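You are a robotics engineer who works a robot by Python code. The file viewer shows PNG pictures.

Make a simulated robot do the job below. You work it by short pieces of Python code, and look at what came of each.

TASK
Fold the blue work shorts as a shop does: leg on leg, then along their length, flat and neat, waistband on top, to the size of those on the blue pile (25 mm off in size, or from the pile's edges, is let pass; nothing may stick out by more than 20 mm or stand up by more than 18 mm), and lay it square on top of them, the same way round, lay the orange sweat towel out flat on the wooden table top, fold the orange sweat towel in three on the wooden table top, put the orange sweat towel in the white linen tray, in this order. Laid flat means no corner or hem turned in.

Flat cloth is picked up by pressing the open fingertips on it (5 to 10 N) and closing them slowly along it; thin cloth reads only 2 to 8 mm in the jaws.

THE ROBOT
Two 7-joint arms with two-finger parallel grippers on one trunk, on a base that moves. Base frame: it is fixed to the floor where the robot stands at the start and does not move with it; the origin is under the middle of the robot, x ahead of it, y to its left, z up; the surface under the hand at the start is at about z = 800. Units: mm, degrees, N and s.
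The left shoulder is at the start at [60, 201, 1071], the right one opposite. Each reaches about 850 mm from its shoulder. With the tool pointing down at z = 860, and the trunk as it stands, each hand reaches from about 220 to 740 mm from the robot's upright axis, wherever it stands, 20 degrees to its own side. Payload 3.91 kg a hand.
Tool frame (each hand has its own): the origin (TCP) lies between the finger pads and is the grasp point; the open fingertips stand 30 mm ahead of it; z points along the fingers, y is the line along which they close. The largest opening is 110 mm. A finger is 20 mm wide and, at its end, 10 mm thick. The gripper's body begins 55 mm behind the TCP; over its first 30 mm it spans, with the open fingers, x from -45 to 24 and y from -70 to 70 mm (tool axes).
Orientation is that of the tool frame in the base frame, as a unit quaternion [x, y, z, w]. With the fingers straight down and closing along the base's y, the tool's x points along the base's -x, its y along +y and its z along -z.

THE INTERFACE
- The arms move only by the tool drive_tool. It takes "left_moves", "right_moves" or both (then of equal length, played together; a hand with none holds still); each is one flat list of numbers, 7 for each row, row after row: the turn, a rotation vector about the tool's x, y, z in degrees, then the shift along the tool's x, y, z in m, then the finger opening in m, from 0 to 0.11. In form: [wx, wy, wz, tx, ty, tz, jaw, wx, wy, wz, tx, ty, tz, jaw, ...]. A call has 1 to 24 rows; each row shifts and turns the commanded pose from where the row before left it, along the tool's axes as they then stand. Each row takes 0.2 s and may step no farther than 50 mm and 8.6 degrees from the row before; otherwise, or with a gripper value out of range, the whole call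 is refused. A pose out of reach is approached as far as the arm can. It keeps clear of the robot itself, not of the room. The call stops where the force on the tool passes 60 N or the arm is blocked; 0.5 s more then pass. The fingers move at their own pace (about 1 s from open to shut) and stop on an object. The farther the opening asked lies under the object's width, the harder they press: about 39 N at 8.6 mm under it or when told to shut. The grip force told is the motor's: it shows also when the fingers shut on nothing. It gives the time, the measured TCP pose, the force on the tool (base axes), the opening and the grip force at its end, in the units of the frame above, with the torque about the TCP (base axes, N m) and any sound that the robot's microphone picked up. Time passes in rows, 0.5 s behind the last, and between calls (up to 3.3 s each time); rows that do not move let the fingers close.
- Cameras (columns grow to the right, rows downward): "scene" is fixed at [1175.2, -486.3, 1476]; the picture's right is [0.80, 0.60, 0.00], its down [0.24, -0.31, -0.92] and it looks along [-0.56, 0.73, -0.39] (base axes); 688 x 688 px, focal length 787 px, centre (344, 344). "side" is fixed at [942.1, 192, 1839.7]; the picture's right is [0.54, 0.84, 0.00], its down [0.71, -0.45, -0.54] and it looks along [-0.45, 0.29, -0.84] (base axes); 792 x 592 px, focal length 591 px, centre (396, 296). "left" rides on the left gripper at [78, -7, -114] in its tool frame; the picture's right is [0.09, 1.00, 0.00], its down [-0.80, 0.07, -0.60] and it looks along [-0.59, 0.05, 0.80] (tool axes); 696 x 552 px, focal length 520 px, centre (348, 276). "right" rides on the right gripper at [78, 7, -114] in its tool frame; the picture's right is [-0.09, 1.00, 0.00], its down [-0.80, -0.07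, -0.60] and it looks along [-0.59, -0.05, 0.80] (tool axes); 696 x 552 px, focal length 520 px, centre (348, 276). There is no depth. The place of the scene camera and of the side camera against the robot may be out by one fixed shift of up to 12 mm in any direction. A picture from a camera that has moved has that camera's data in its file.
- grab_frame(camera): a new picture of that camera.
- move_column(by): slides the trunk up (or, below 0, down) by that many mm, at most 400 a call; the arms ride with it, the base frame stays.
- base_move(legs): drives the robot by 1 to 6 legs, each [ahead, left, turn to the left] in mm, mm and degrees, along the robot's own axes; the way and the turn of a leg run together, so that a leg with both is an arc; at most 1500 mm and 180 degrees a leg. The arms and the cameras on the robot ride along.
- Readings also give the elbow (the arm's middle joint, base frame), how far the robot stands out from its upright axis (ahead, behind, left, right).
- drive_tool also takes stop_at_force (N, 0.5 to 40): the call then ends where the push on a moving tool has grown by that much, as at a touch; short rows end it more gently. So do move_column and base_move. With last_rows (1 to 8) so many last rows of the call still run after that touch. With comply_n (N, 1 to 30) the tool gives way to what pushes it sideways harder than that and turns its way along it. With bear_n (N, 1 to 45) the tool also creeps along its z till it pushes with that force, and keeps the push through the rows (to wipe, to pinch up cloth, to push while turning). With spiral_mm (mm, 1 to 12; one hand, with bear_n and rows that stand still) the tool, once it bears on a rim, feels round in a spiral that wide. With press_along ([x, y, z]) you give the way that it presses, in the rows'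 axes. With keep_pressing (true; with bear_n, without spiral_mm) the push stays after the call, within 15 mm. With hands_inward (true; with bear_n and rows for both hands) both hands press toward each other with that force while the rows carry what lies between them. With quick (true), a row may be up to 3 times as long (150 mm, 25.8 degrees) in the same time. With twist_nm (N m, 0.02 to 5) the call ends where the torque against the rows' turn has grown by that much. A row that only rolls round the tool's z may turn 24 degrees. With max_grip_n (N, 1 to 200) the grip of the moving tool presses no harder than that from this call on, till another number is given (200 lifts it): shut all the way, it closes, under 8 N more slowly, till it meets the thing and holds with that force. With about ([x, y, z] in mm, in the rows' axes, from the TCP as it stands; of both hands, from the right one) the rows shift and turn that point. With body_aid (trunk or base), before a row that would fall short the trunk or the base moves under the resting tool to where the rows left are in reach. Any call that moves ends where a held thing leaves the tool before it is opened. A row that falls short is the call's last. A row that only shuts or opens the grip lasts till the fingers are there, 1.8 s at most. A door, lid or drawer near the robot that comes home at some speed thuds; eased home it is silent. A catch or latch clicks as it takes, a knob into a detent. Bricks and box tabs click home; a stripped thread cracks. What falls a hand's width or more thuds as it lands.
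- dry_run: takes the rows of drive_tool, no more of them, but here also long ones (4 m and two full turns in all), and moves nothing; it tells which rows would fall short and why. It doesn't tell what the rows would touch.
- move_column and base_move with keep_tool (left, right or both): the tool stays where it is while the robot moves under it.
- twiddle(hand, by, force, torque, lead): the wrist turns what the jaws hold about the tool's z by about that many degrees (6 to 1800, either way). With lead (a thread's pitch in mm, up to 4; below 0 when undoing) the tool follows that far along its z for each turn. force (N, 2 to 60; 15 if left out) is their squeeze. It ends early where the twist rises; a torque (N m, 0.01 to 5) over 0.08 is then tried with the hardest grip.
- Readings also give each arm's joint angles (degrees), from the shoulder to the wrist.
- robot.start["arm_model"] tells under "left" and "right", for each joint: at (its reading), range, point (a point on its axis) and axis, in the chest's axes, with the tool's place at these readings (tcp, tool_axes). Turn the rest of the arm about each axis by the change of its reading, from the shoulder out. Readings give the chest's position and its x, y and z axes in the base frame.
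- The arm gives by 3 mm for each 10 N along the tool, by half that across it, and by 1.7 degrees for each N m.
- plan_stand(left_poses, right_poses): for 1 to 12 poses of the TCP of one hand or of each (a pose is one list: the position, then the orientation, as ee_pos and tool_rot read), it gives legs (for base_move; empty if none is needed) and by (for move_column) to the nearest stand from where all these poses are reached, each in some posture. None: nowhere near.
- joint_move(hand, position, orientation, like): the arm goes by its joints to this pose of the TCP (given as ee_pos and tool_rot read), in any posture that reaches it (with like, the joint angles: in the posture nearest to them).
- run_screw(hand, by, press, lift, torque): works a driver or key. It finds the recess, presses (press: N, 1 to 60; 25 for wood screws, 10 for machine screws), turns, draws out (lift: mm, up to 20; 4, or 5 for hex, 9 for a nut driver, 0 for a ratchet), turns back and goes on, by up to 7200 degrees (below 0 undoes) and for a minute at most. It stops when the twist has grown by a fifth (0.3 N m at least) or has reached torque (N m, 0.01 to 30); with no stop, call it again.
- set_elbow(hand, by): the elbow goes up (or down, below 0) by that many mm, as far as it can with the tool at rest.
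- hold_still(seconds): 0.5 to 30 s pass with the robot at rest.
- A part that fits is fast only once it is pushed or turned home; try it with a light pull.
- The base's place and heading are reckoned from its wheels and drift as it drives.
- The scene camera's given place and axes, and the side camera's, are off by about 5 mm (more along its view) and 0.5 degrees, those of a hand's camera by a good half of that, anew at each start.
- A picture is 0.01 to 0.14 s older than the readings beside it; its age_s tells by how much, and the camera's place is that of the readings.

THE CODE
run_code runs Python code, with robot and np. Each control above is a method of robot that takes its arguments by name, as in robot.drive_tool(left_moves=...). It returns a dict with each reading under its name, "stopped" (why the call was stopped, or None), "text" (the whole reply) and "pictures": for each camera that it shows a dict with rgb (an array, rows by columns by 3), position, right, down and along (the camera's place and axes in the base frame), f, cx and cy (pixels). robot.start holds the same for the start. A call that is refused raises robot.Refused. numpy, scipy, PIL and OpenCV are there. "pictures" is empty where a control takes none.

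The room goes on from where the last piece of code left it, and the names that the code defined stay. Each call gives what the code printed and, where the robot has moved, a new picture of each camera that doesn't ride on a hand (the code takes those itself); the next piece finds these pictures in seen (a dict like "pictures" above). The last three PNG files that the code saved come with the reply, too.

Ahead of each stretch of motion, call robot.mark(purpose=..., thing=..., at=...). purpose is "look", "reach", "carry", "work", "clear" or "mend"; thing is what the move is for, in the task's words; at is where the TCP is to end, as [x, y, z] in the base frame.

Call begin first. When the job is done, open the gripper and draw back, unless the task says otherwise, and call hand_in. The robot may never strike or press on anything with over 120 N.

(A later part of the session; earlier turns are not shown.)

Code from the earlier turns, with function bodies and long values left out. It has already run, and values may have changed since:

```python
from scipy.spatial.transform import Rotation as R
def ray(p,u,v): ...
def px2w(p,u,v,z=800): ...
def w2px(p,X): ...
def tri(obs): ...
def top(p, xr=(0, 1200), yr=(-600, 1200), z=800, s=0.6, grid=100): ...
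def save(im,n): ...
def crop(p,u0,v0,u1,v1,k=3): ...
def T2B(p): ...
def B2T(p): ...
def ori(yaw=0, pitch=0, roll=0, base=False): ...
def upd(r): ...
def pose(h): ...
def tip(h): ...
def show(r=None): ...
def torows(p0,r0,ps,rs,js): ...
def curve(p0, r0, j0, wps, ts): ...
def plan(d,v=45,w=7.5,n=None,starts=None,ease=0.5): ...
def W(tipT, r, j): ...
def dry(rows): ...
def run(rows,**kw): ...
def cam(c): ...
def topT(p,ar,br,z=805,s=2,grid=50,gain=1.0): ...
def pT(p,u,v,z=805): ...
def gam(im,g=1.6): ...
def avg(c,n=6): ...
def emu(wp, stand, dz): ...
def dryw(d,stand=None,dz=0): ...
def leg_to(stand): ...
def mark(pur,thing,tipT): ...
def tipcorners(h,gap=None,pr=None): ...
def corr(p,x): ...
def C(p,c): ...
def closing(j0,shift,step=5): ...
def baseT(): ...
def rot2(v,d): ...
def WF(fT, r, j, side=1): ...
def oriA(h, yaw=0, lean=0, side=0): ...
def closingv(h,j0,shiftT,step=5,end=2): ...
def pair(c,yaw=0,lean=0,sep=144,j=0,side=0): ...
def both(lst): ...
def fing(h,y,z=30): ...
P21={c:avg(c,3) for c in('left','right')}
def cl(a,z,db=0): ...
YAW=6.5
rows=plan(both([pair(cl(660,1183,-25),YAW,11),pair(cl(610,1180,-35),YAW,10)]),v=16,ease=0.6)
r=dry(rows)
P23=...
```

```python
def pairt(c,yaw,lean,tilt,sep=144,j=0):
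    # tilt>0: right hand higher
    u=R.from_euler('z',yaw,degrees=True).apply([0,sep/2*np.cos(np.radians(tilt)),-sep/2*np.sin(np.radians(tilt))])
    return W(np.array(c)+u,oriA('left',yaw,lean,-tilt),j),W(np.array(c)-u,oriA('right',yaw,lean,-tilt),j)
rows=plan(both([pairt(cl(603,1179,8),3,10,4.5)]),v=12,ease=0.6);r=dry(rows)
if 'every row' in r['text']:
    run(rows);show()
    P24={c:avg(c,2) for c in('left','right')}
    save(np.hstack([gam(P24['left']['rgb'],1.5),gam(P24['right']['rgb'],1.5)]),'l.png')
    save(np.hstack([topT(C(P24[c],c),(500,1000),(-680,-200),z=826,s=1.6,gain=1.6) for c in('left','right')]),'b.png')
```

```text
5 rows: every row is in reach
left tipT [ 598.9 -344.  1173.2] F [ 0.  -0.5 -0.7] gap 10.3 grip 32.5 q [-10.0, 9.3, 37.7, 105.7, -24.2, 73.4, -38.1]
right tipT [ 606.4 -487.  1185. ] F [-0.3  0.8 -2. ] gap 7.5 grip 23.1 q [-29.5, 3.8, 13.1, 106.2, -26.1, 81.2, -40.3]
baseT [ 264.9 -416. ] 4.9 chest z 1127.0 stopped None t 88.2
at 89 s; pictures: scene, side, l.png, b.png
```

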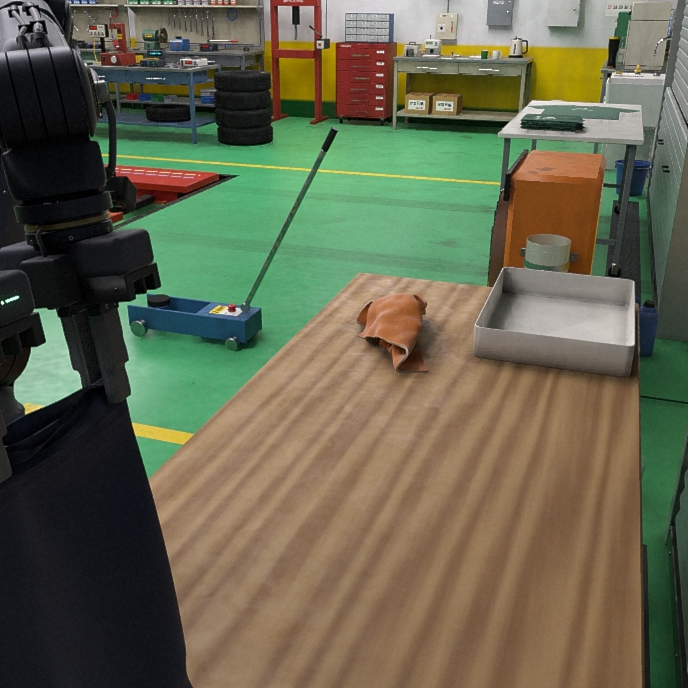

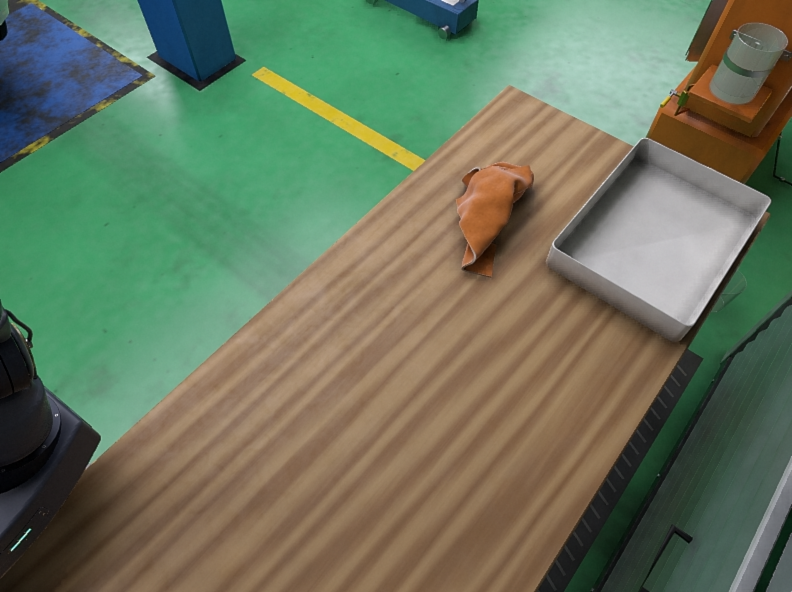

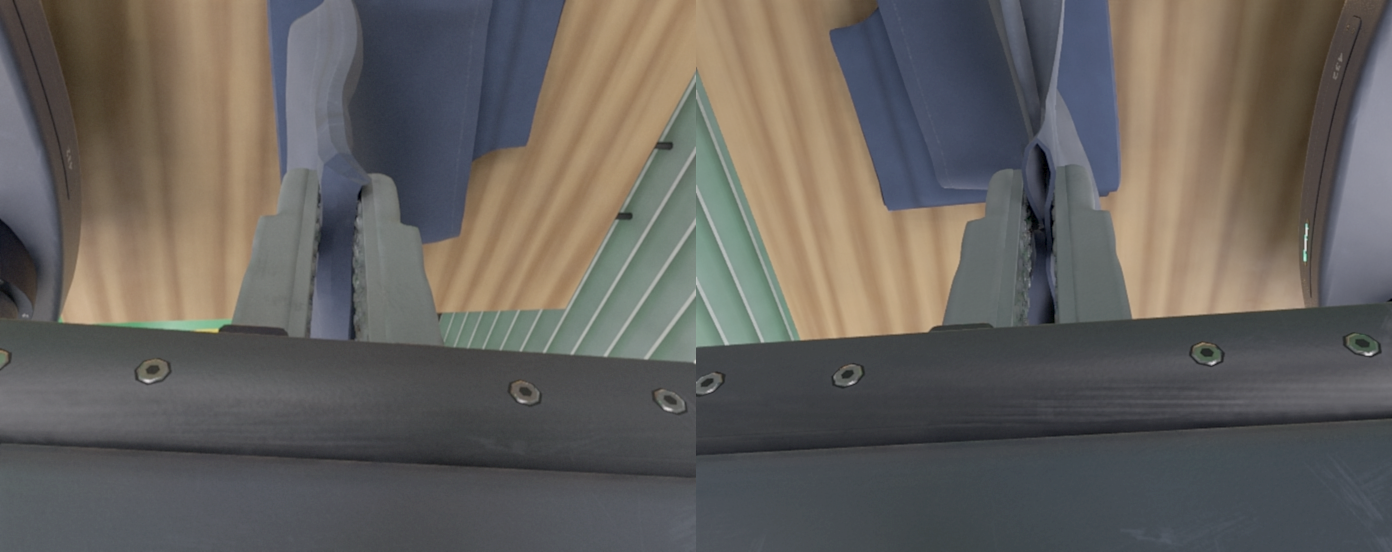

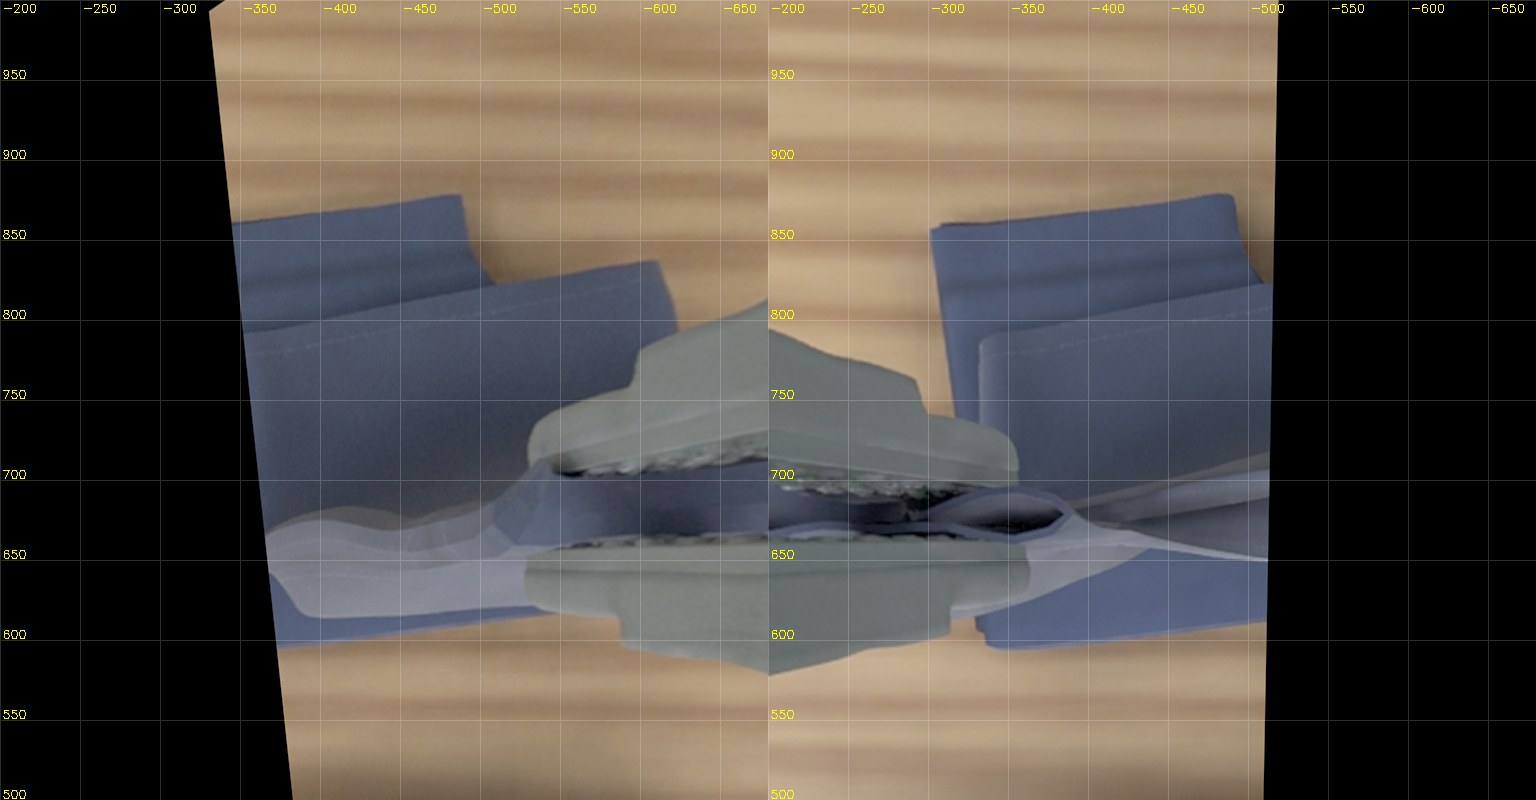

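```python
mark('work','blue work shorts',cl(822,882))
lst=[pairt(cl(592,1168,17),2,9,6.5),pairt(cl(570,1095,6),4,4,4),pairt(cl(680,1048,0),6.5,-4,1.5),pairt(cl(772,965,-2),6.5,-12,0),pairt(cl(820,885,-2),6.5,-20,0)]
rows=plan(both(lst),v=24,ease=0.5);r=dry(rows)
print(len(rows['left'])//7)
```

```text
rows 27 > 24; merging for the dry run
27 rows: every row is in reach
27
at 89 s; pictures: scene, side
```

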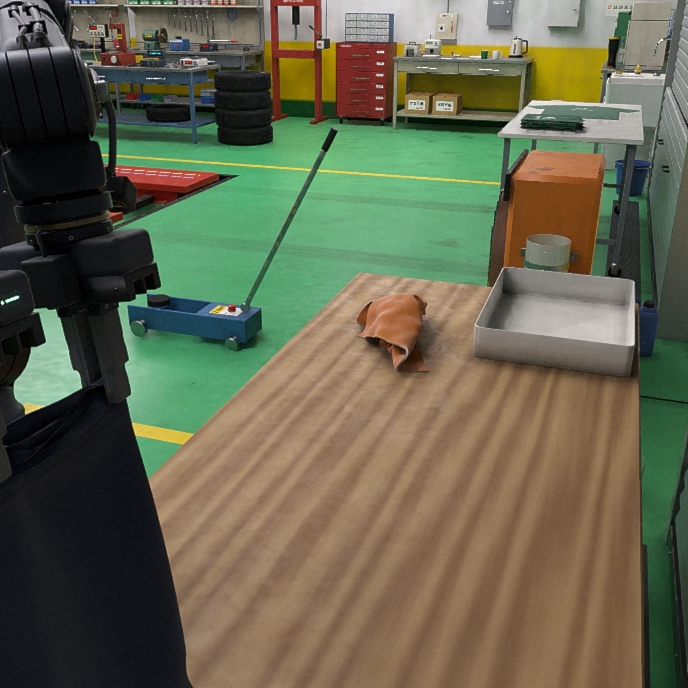

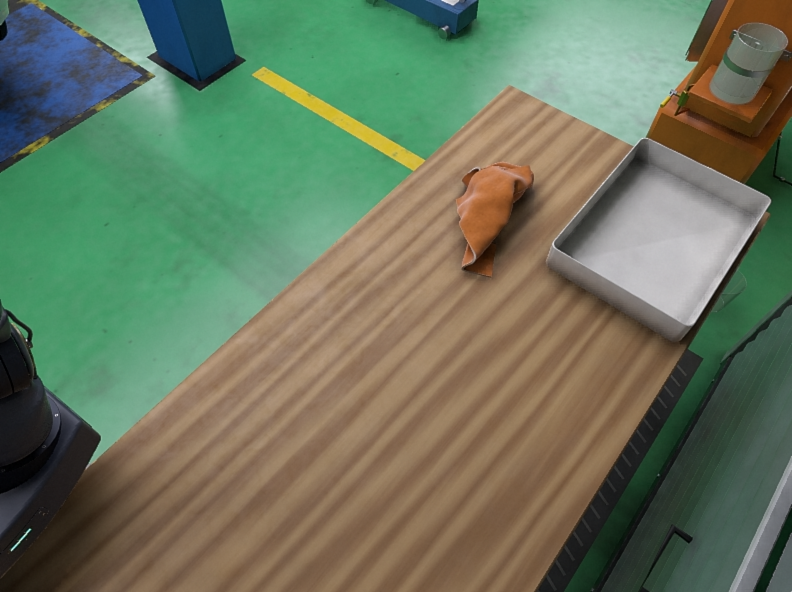

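```python
run(plan(both(lst[:2]),v=18,ease=0.6));show()
def look2(tag,z=830):
    Q={c:avg(c,2) for c in('left','right')}
    save(np.hstack([gam(Q['left']['rgb'],1.5),gam(Q['right']['rgb'],1.5)]),'l.png')
    save(np.hstack([topT(C(Q[c],c),(500,1000),(-680,-200),z=z,s=1.6,gain=1.6) for c in('left','right')]),'b.png')
    return Q
P25=look2(25)
```

```text
left tipT [ 565.3 -350.9 1089.5] F [ 0.  -0.9 -0.6] gap 10.3 grip 32.2 q [-8.0, 13.7, 38.8, 118.2, -25.5, 62.4, -31.0]
right tipT [ 575.  -493.9 1099.6] F [-0.5  0.4 -1. ] gap 7.3 grip 21.9 q [-26.8, 5.2, 11.6, 120.1, -24.0, 68.7, -39.5]
baseT [ 264.9 -416. ] 4.9 chest z 1126.7 stopped None t 90.7
at 91 s; pictures: scene, side, l.png, b.png
```

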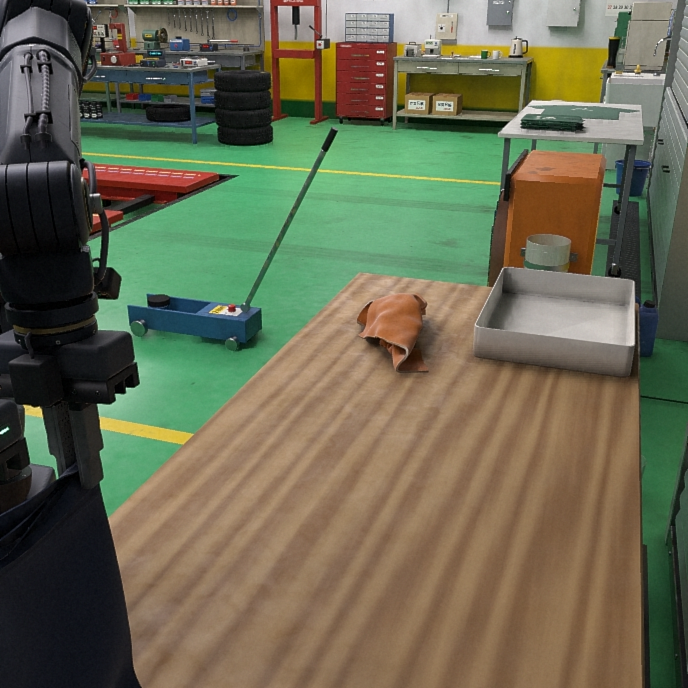

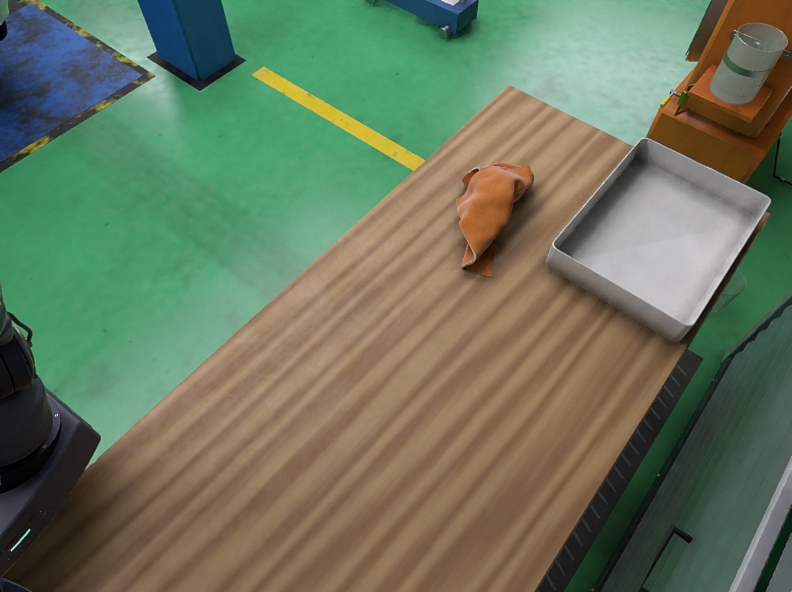

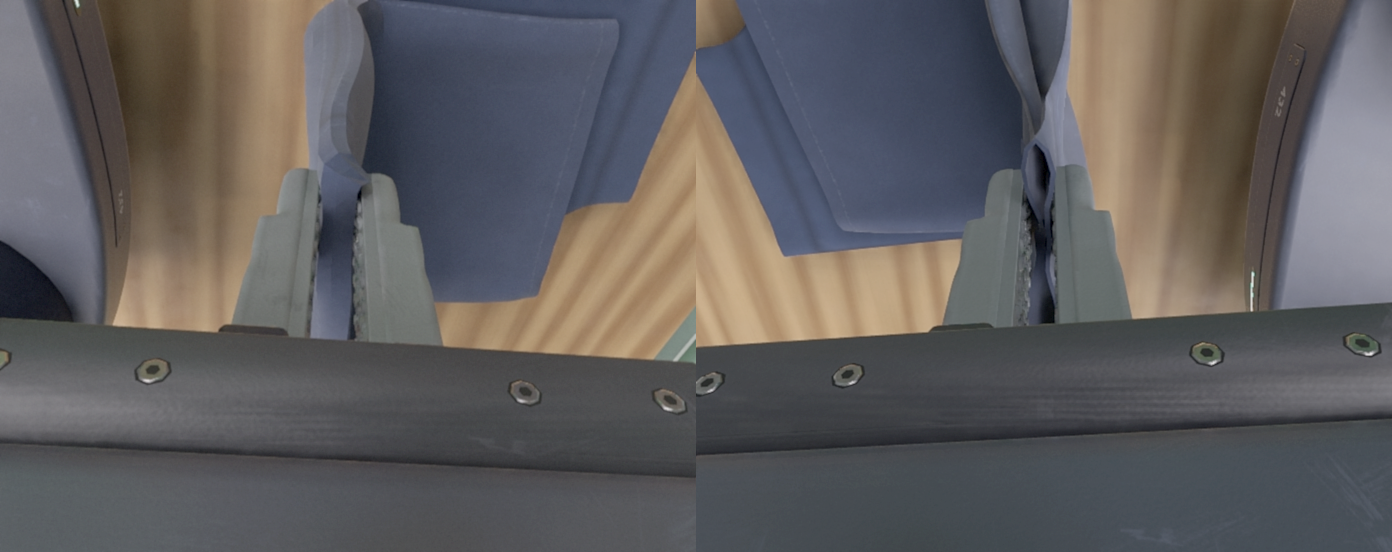

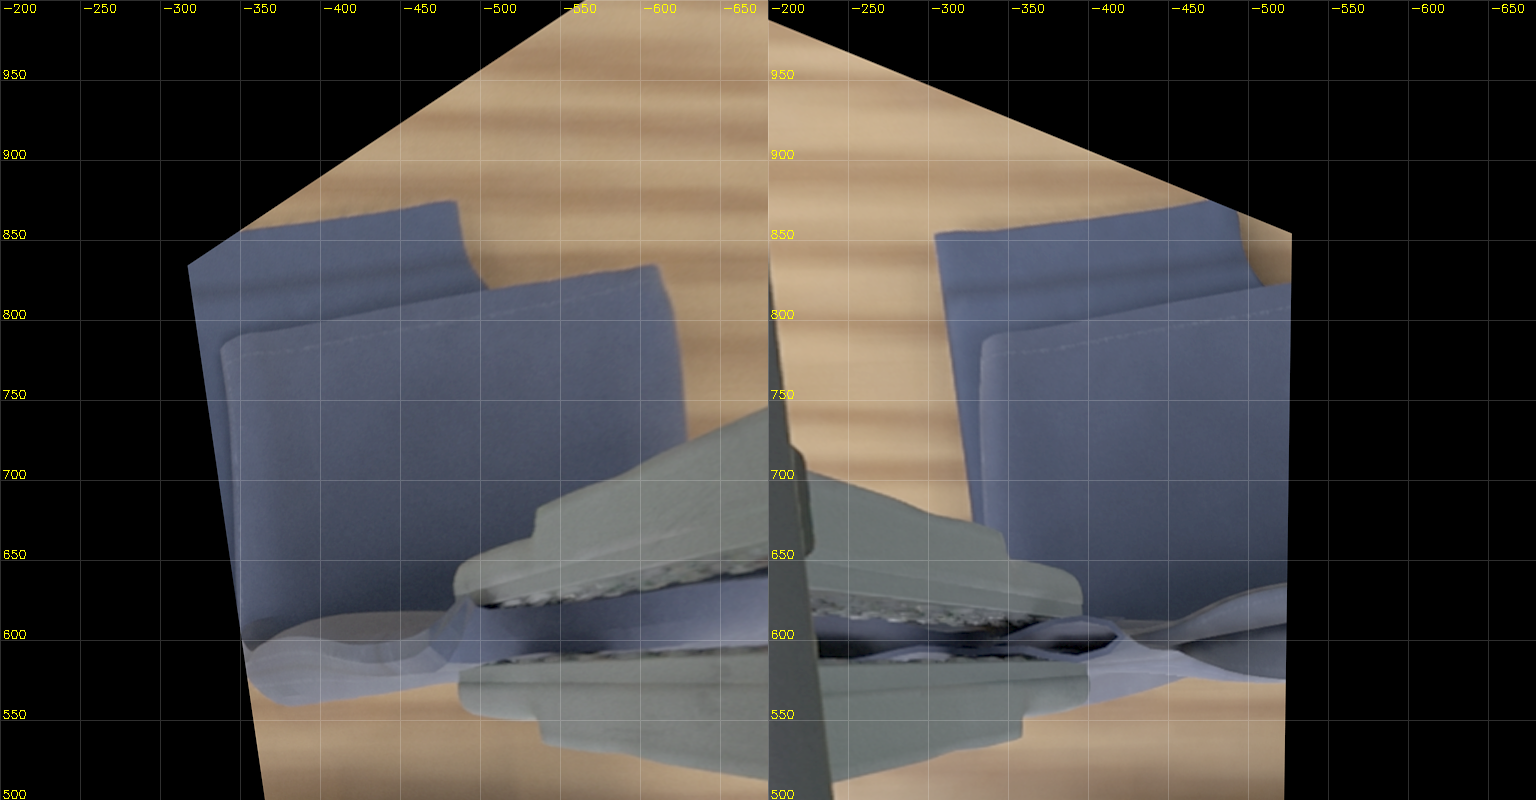

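```python
run(plan(both(lst[2:]),v=22,ease=0.6));show()
P26=look2(26,840)
```

```text
left tipT [ 812.1 -329.5  885. ] F [-0.3 -0.6 -0.2] gap 10.1 grip 31.9 q [-5.7, 75.9, 22.6, 47.8, -33.6, 86.6, -57.6]
right tipT [ 827.2 -472.3  884.6] F [ 0.2  0.3 -0.3] gap 7.3 grip 21.5 q [-6.5, 69.9, 4.7, 52.8, -20.9, 82.1, -71.8]
baseT [ 264.9 -416. ] 4.9 chest z 1126.7 stopped None t 96.6
at 97 s; pictures: scene, side, l.png, b.png
```

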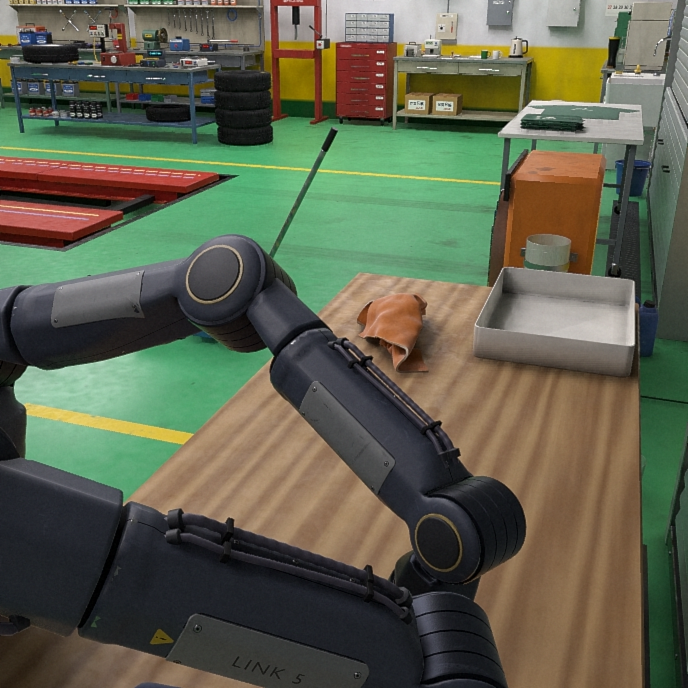

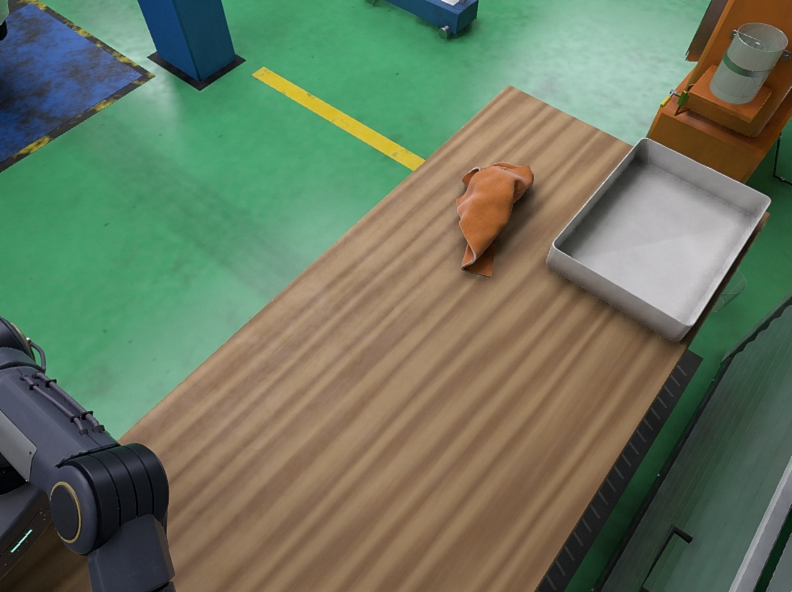

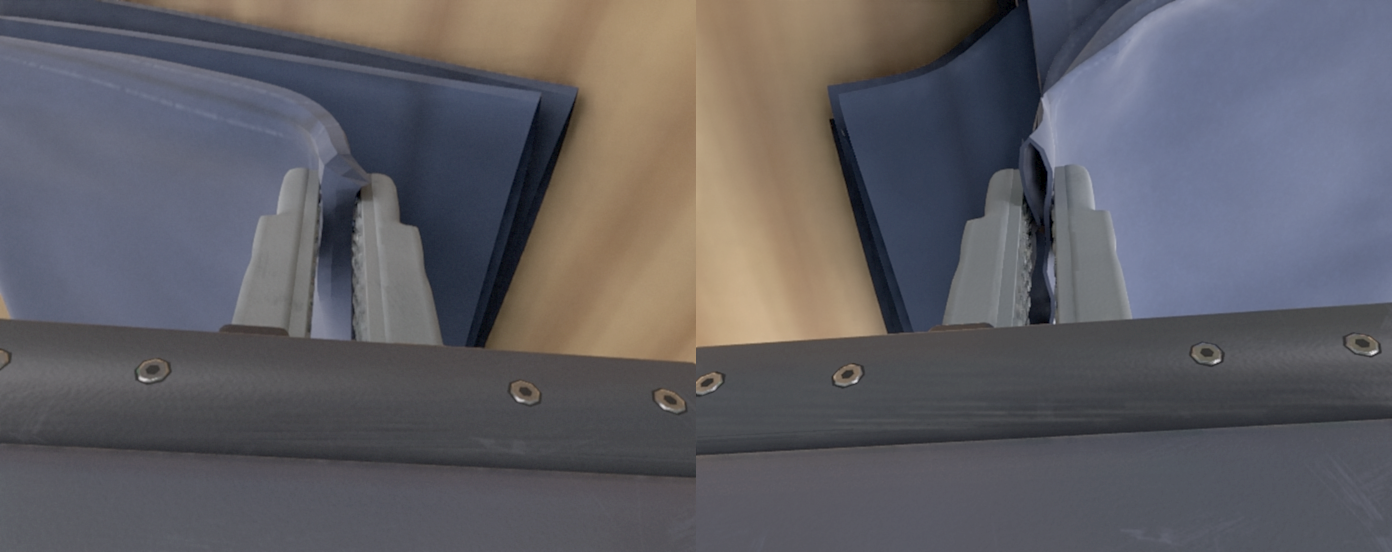

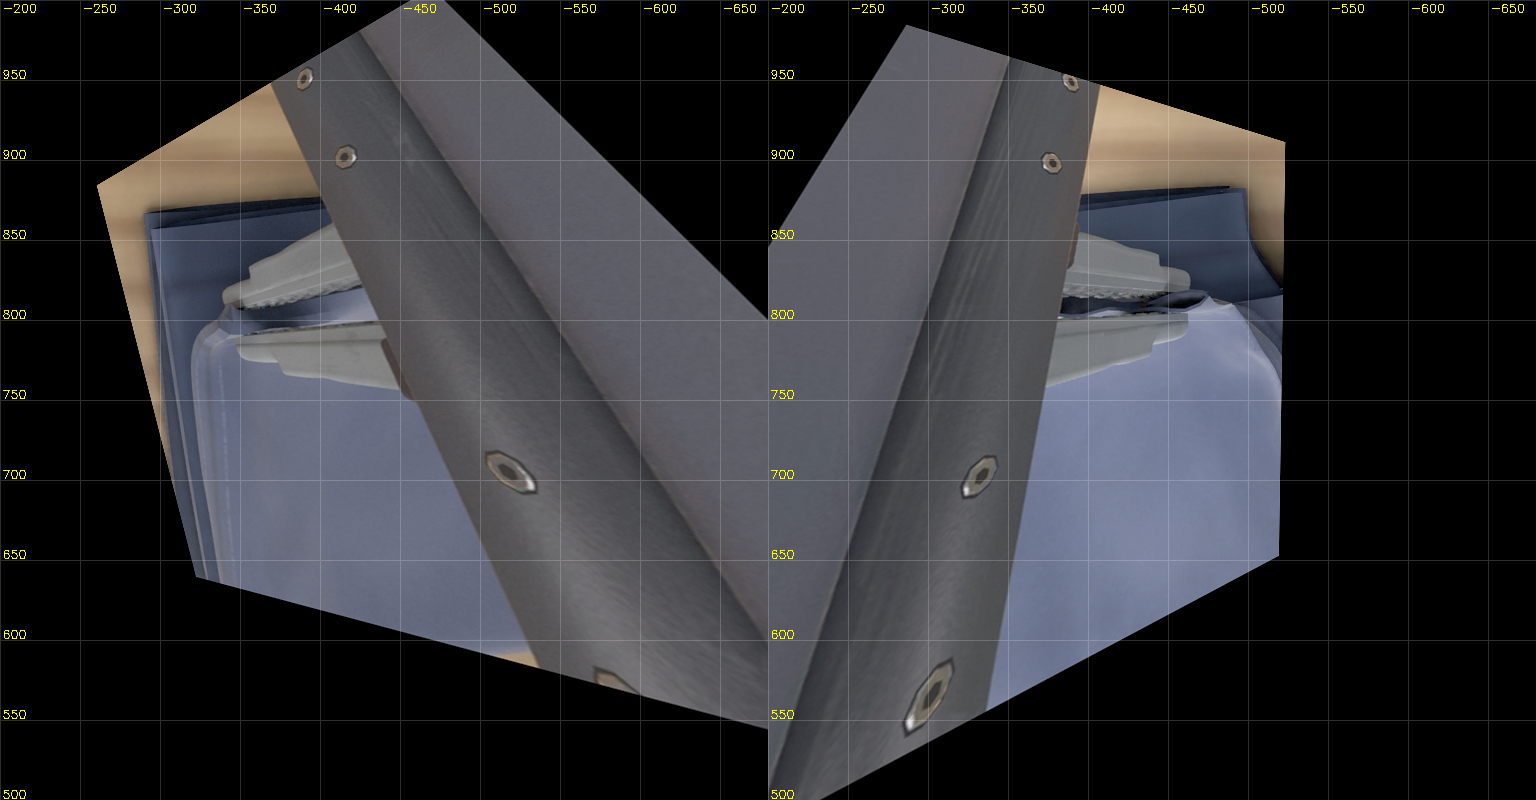

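```python
g=lambda Q,c:C(Q[c],c)
X,e=tri([(g(P26,'left'),540,92),(g(P23,'right'),191,203),(g(P25,'right'),87,256),(g(P24,'right'),192,211)]);print('far left',np.round(B2T(X),1),e)
X,e=tri([(g(P26,'right'),143,92),(g(P23,'left'),517,148),(g(P25,'left'),630,201),(g(P24,'left'),527,145)]);print('far right',np.round(B2T(X),1),e)
for z in(845,860,875): print(z,'fold silhouette',pT(g(P26,'left'),2,295,z),pT(g(P26,'left'),12,317,z),'seam edge',pT(g(P26,'left'),0,35,z),pT(g(P26,'left'),200,68,z),pT(g(P26,'left'),300,92,z))
```

```text
far left [ 858.8 -299.   823. ] [array([2.8, 3.7]), array([0.9, 0.7]), array([0.9, 0.4]), array([-0.3, -0.4])]
far right [ 881.9 -489.4  822. ] [array([-5.6,  7.4]), array([-0.8,  0.2]), array([-1.4,  0.8]), array([-0.9,  0.4])]
845 fold silhouette [ 598.6 -503.6  845. ] [ 602.  -521.3  845. ] seam edge [ 642.  -334.8  845. ] [ 738.  -320.3  845. ] [ 778.9 -316.7  845. ]
860 fold silhouette [ 620.2 -481.6  860. ] [ 623.3 -497.8  860. ] seam edge [ 659.8 -327.4  860. ] [ 747.5 -314.1  860. ] [ 784.9 -310.9  860. ]
875 fold silhouette [ 641.8 -459.6  875. ] [ 644.6 -474.2  875. ] seam edge [ 677.7 -320.   875. ] [ 757.1 -308.   875. ] [ 790.9 -305.   875. ]
at 97 s; pictures: none, as the robot has not moved
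```

```python
mark('carry','blue work shorts',cl(830,841))
run(plan(both([pairt(cl(830,842,1),6.5,-18,0)]),v=14,ease=0.6))
mark('clear','blue work shorts',cl(850,846))
run(plan(both([pairt(cl(838,842,1),6.5,-12,0,j=26),pairt(cl(851,846,1),6.5,-2,0,j=54)]),v=6,w=3,ease=0.2));show()
P27=look2(27,835)
```

```text
left tipT [ 842.8 -322.6  845.8] F [-0.2 -0.2 -0.2] gap 54.1 grip 0.1 q [-4.6, 71.7, 19.6, 62.8, -44.0, 61.9, -49.4]
right tipT [ 858.  -465.6  844.9] F [-0.7 -0.3  0.2] gap 53.7 grip 0.1 q [-7.2, 66.5, 1.9, 66.3, -26.4, 55.2, -66.4]
baseT [ 264.9 -416. ] 4.9 chest z 1127.5 stopped None t 99.6
at 100 s; pictures: scene, side, l.png, b.png
```

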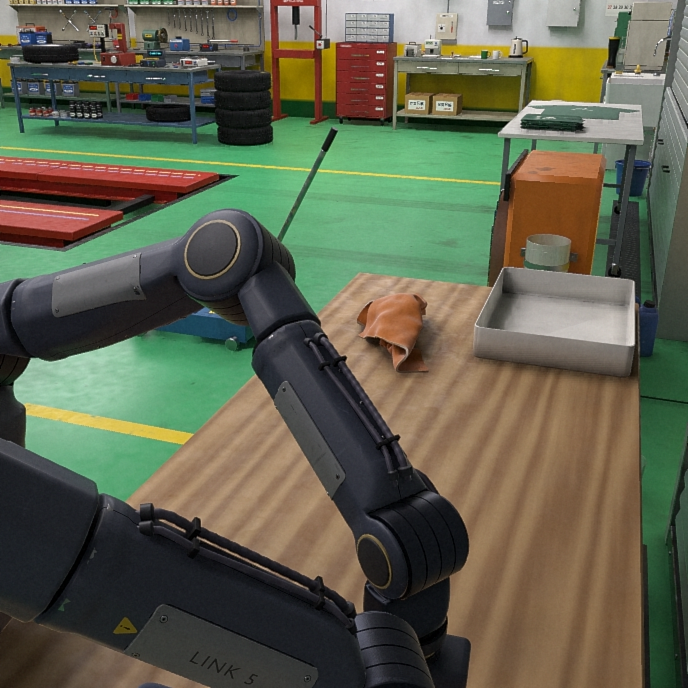

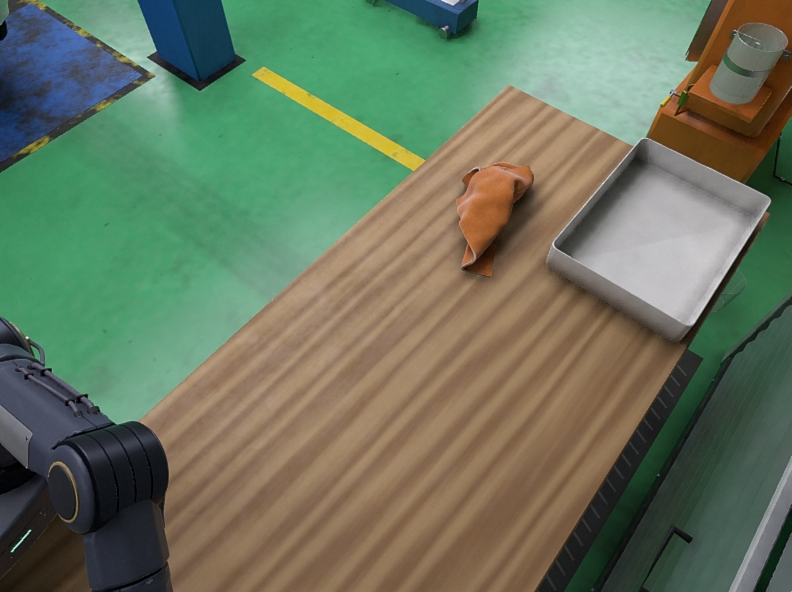

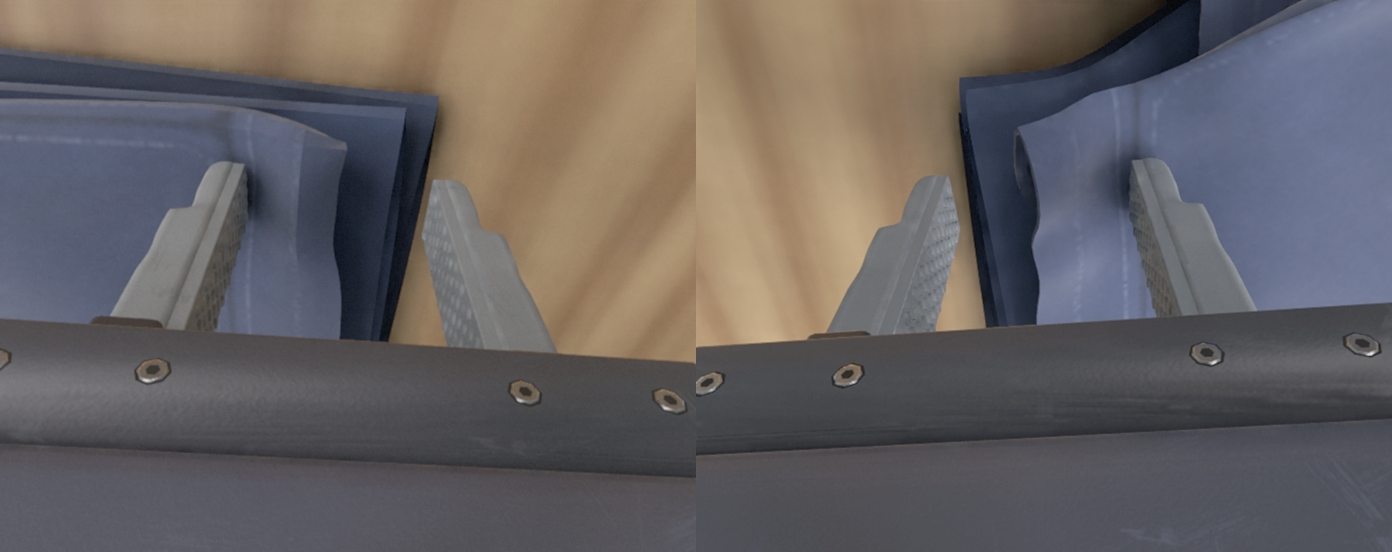

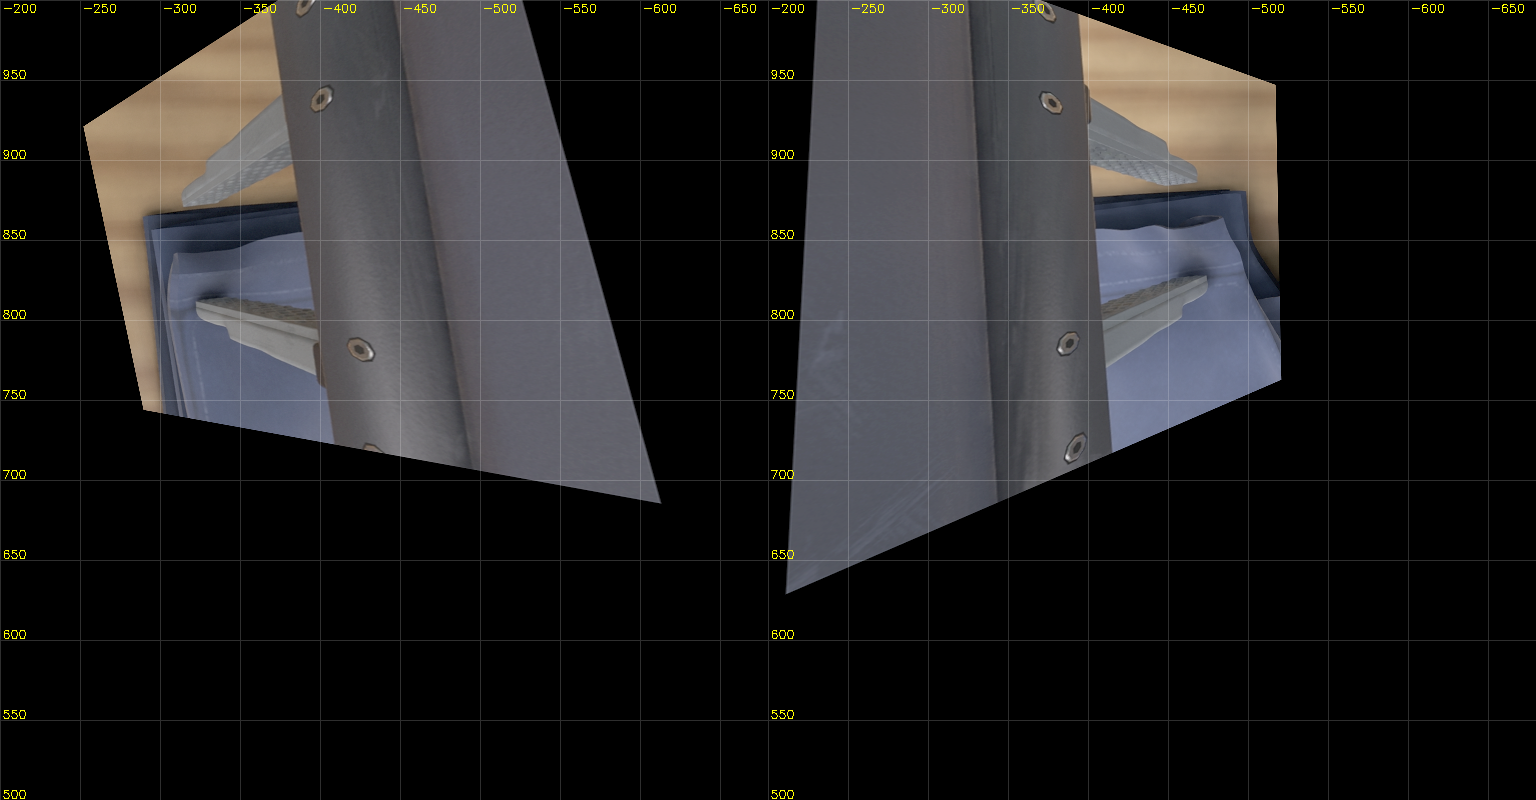

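```python
P27={c:avg(c,6) for c in('left','right')}
save(np.hstack([gam(crop(P27['left'],220,70,450,345,3.5),2.0),gam(crop(P27['right'],250,60,480,335,3.5),2.0)]),'a.png')
```

```text
at 100 s; pictures: a.png
```

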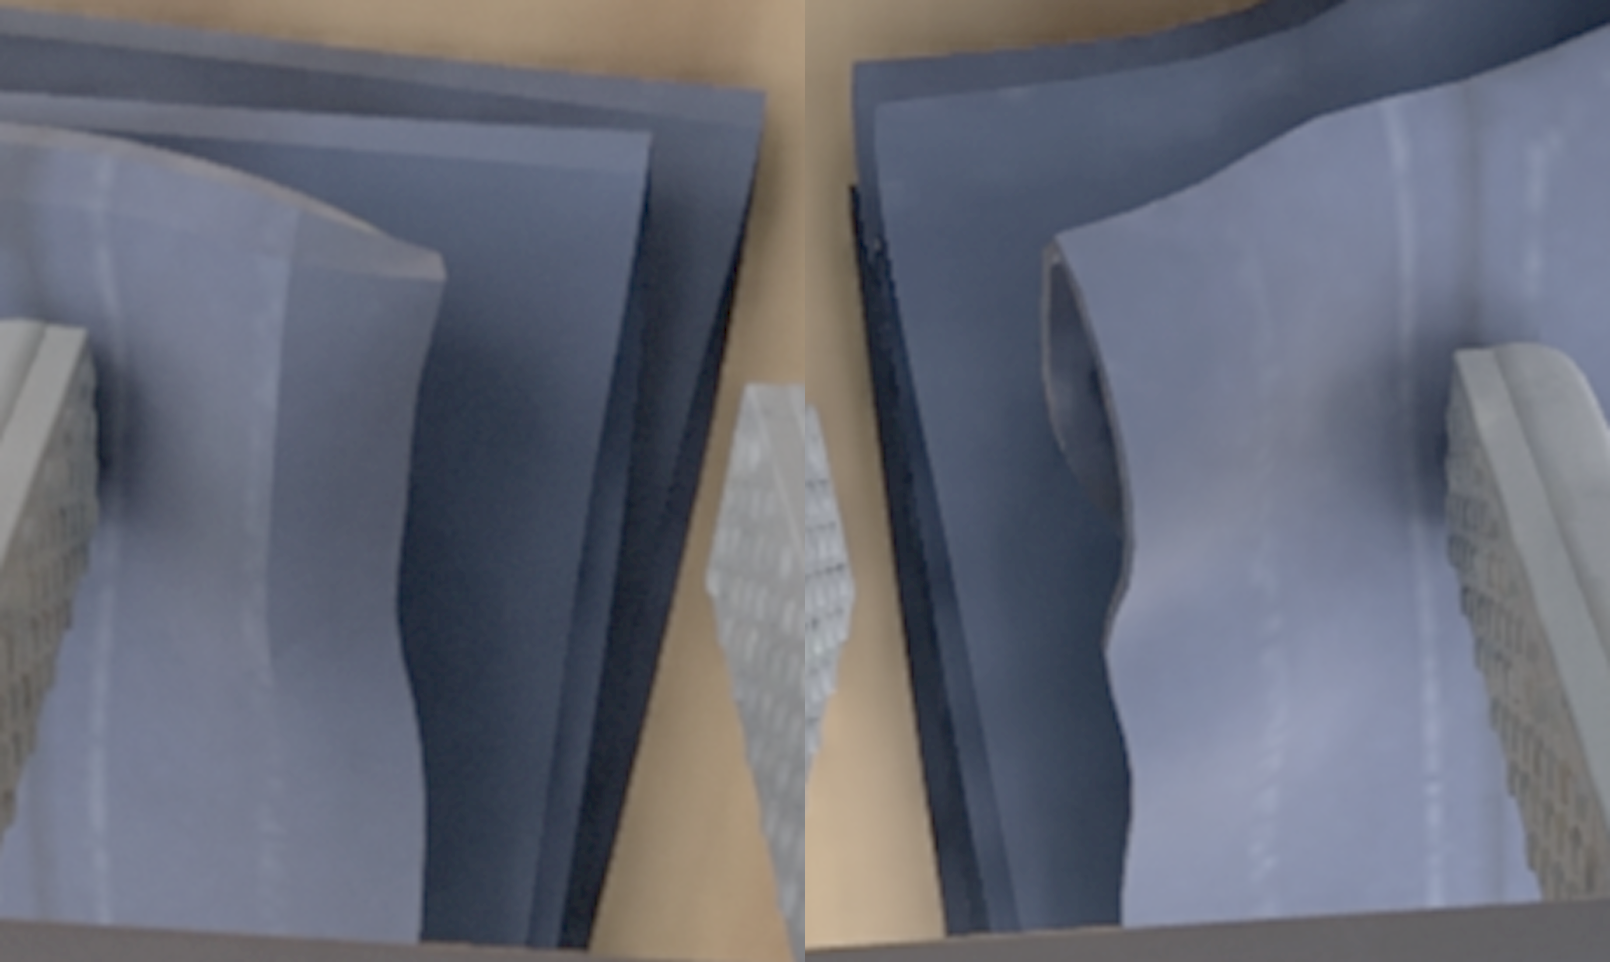

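```python
mark('clear','blue work shorts',[893,-505,885])
d={'left':[W([845,-318,890],oriA('left',6.5,-2),54),W([740,-272,1120],oriA('left',6.5,0,-5),54)],
   'right':[W([862,-468,872],oriA('right',10,-3),60),W([893,-505,885],oriA('right',30,0,25),90)]}
rows=plan(d,v=38);r=dry(rows)
if 'every row' in r['text']:
    run(rows);show()
    P28={c:avg(c,5) for c in('left','right')}
    save(gam(crop(P28['right'],0,0,696,345,2),2.0),'a.png')
    save(gam(crop(P28['left'],100,0,600,345,2.6),1.6),'b.png')
    save(topT(g(P28,'left'),(540,940),(-680,-250),z=838,s=2,gain=1.6),'c.png')
```

```text
10 rows: every row is in reach
left tipT [ 740.1 -272.4 1119.9] F [-0.  -0.1 -0.2] gap 54.1 grip 0.1 q [0.7, 30.9, 31.0, 82.8, -29.3, 79.0, -52.9]
right tipT [ 893.1 -506.6  885.1] F [-0.4  0.1 -0.3] gap 88.4 grip 0.1 q [11.3, 70.8, 20.0, 45.2, -16.8, 76.6, -111.0]
baseT [ 264.9 -416. ] 4.9 chest z 1126.6 stopped None t 102.2
at 102 s; pictures: scene, side, a.png, b.png, c.png
```

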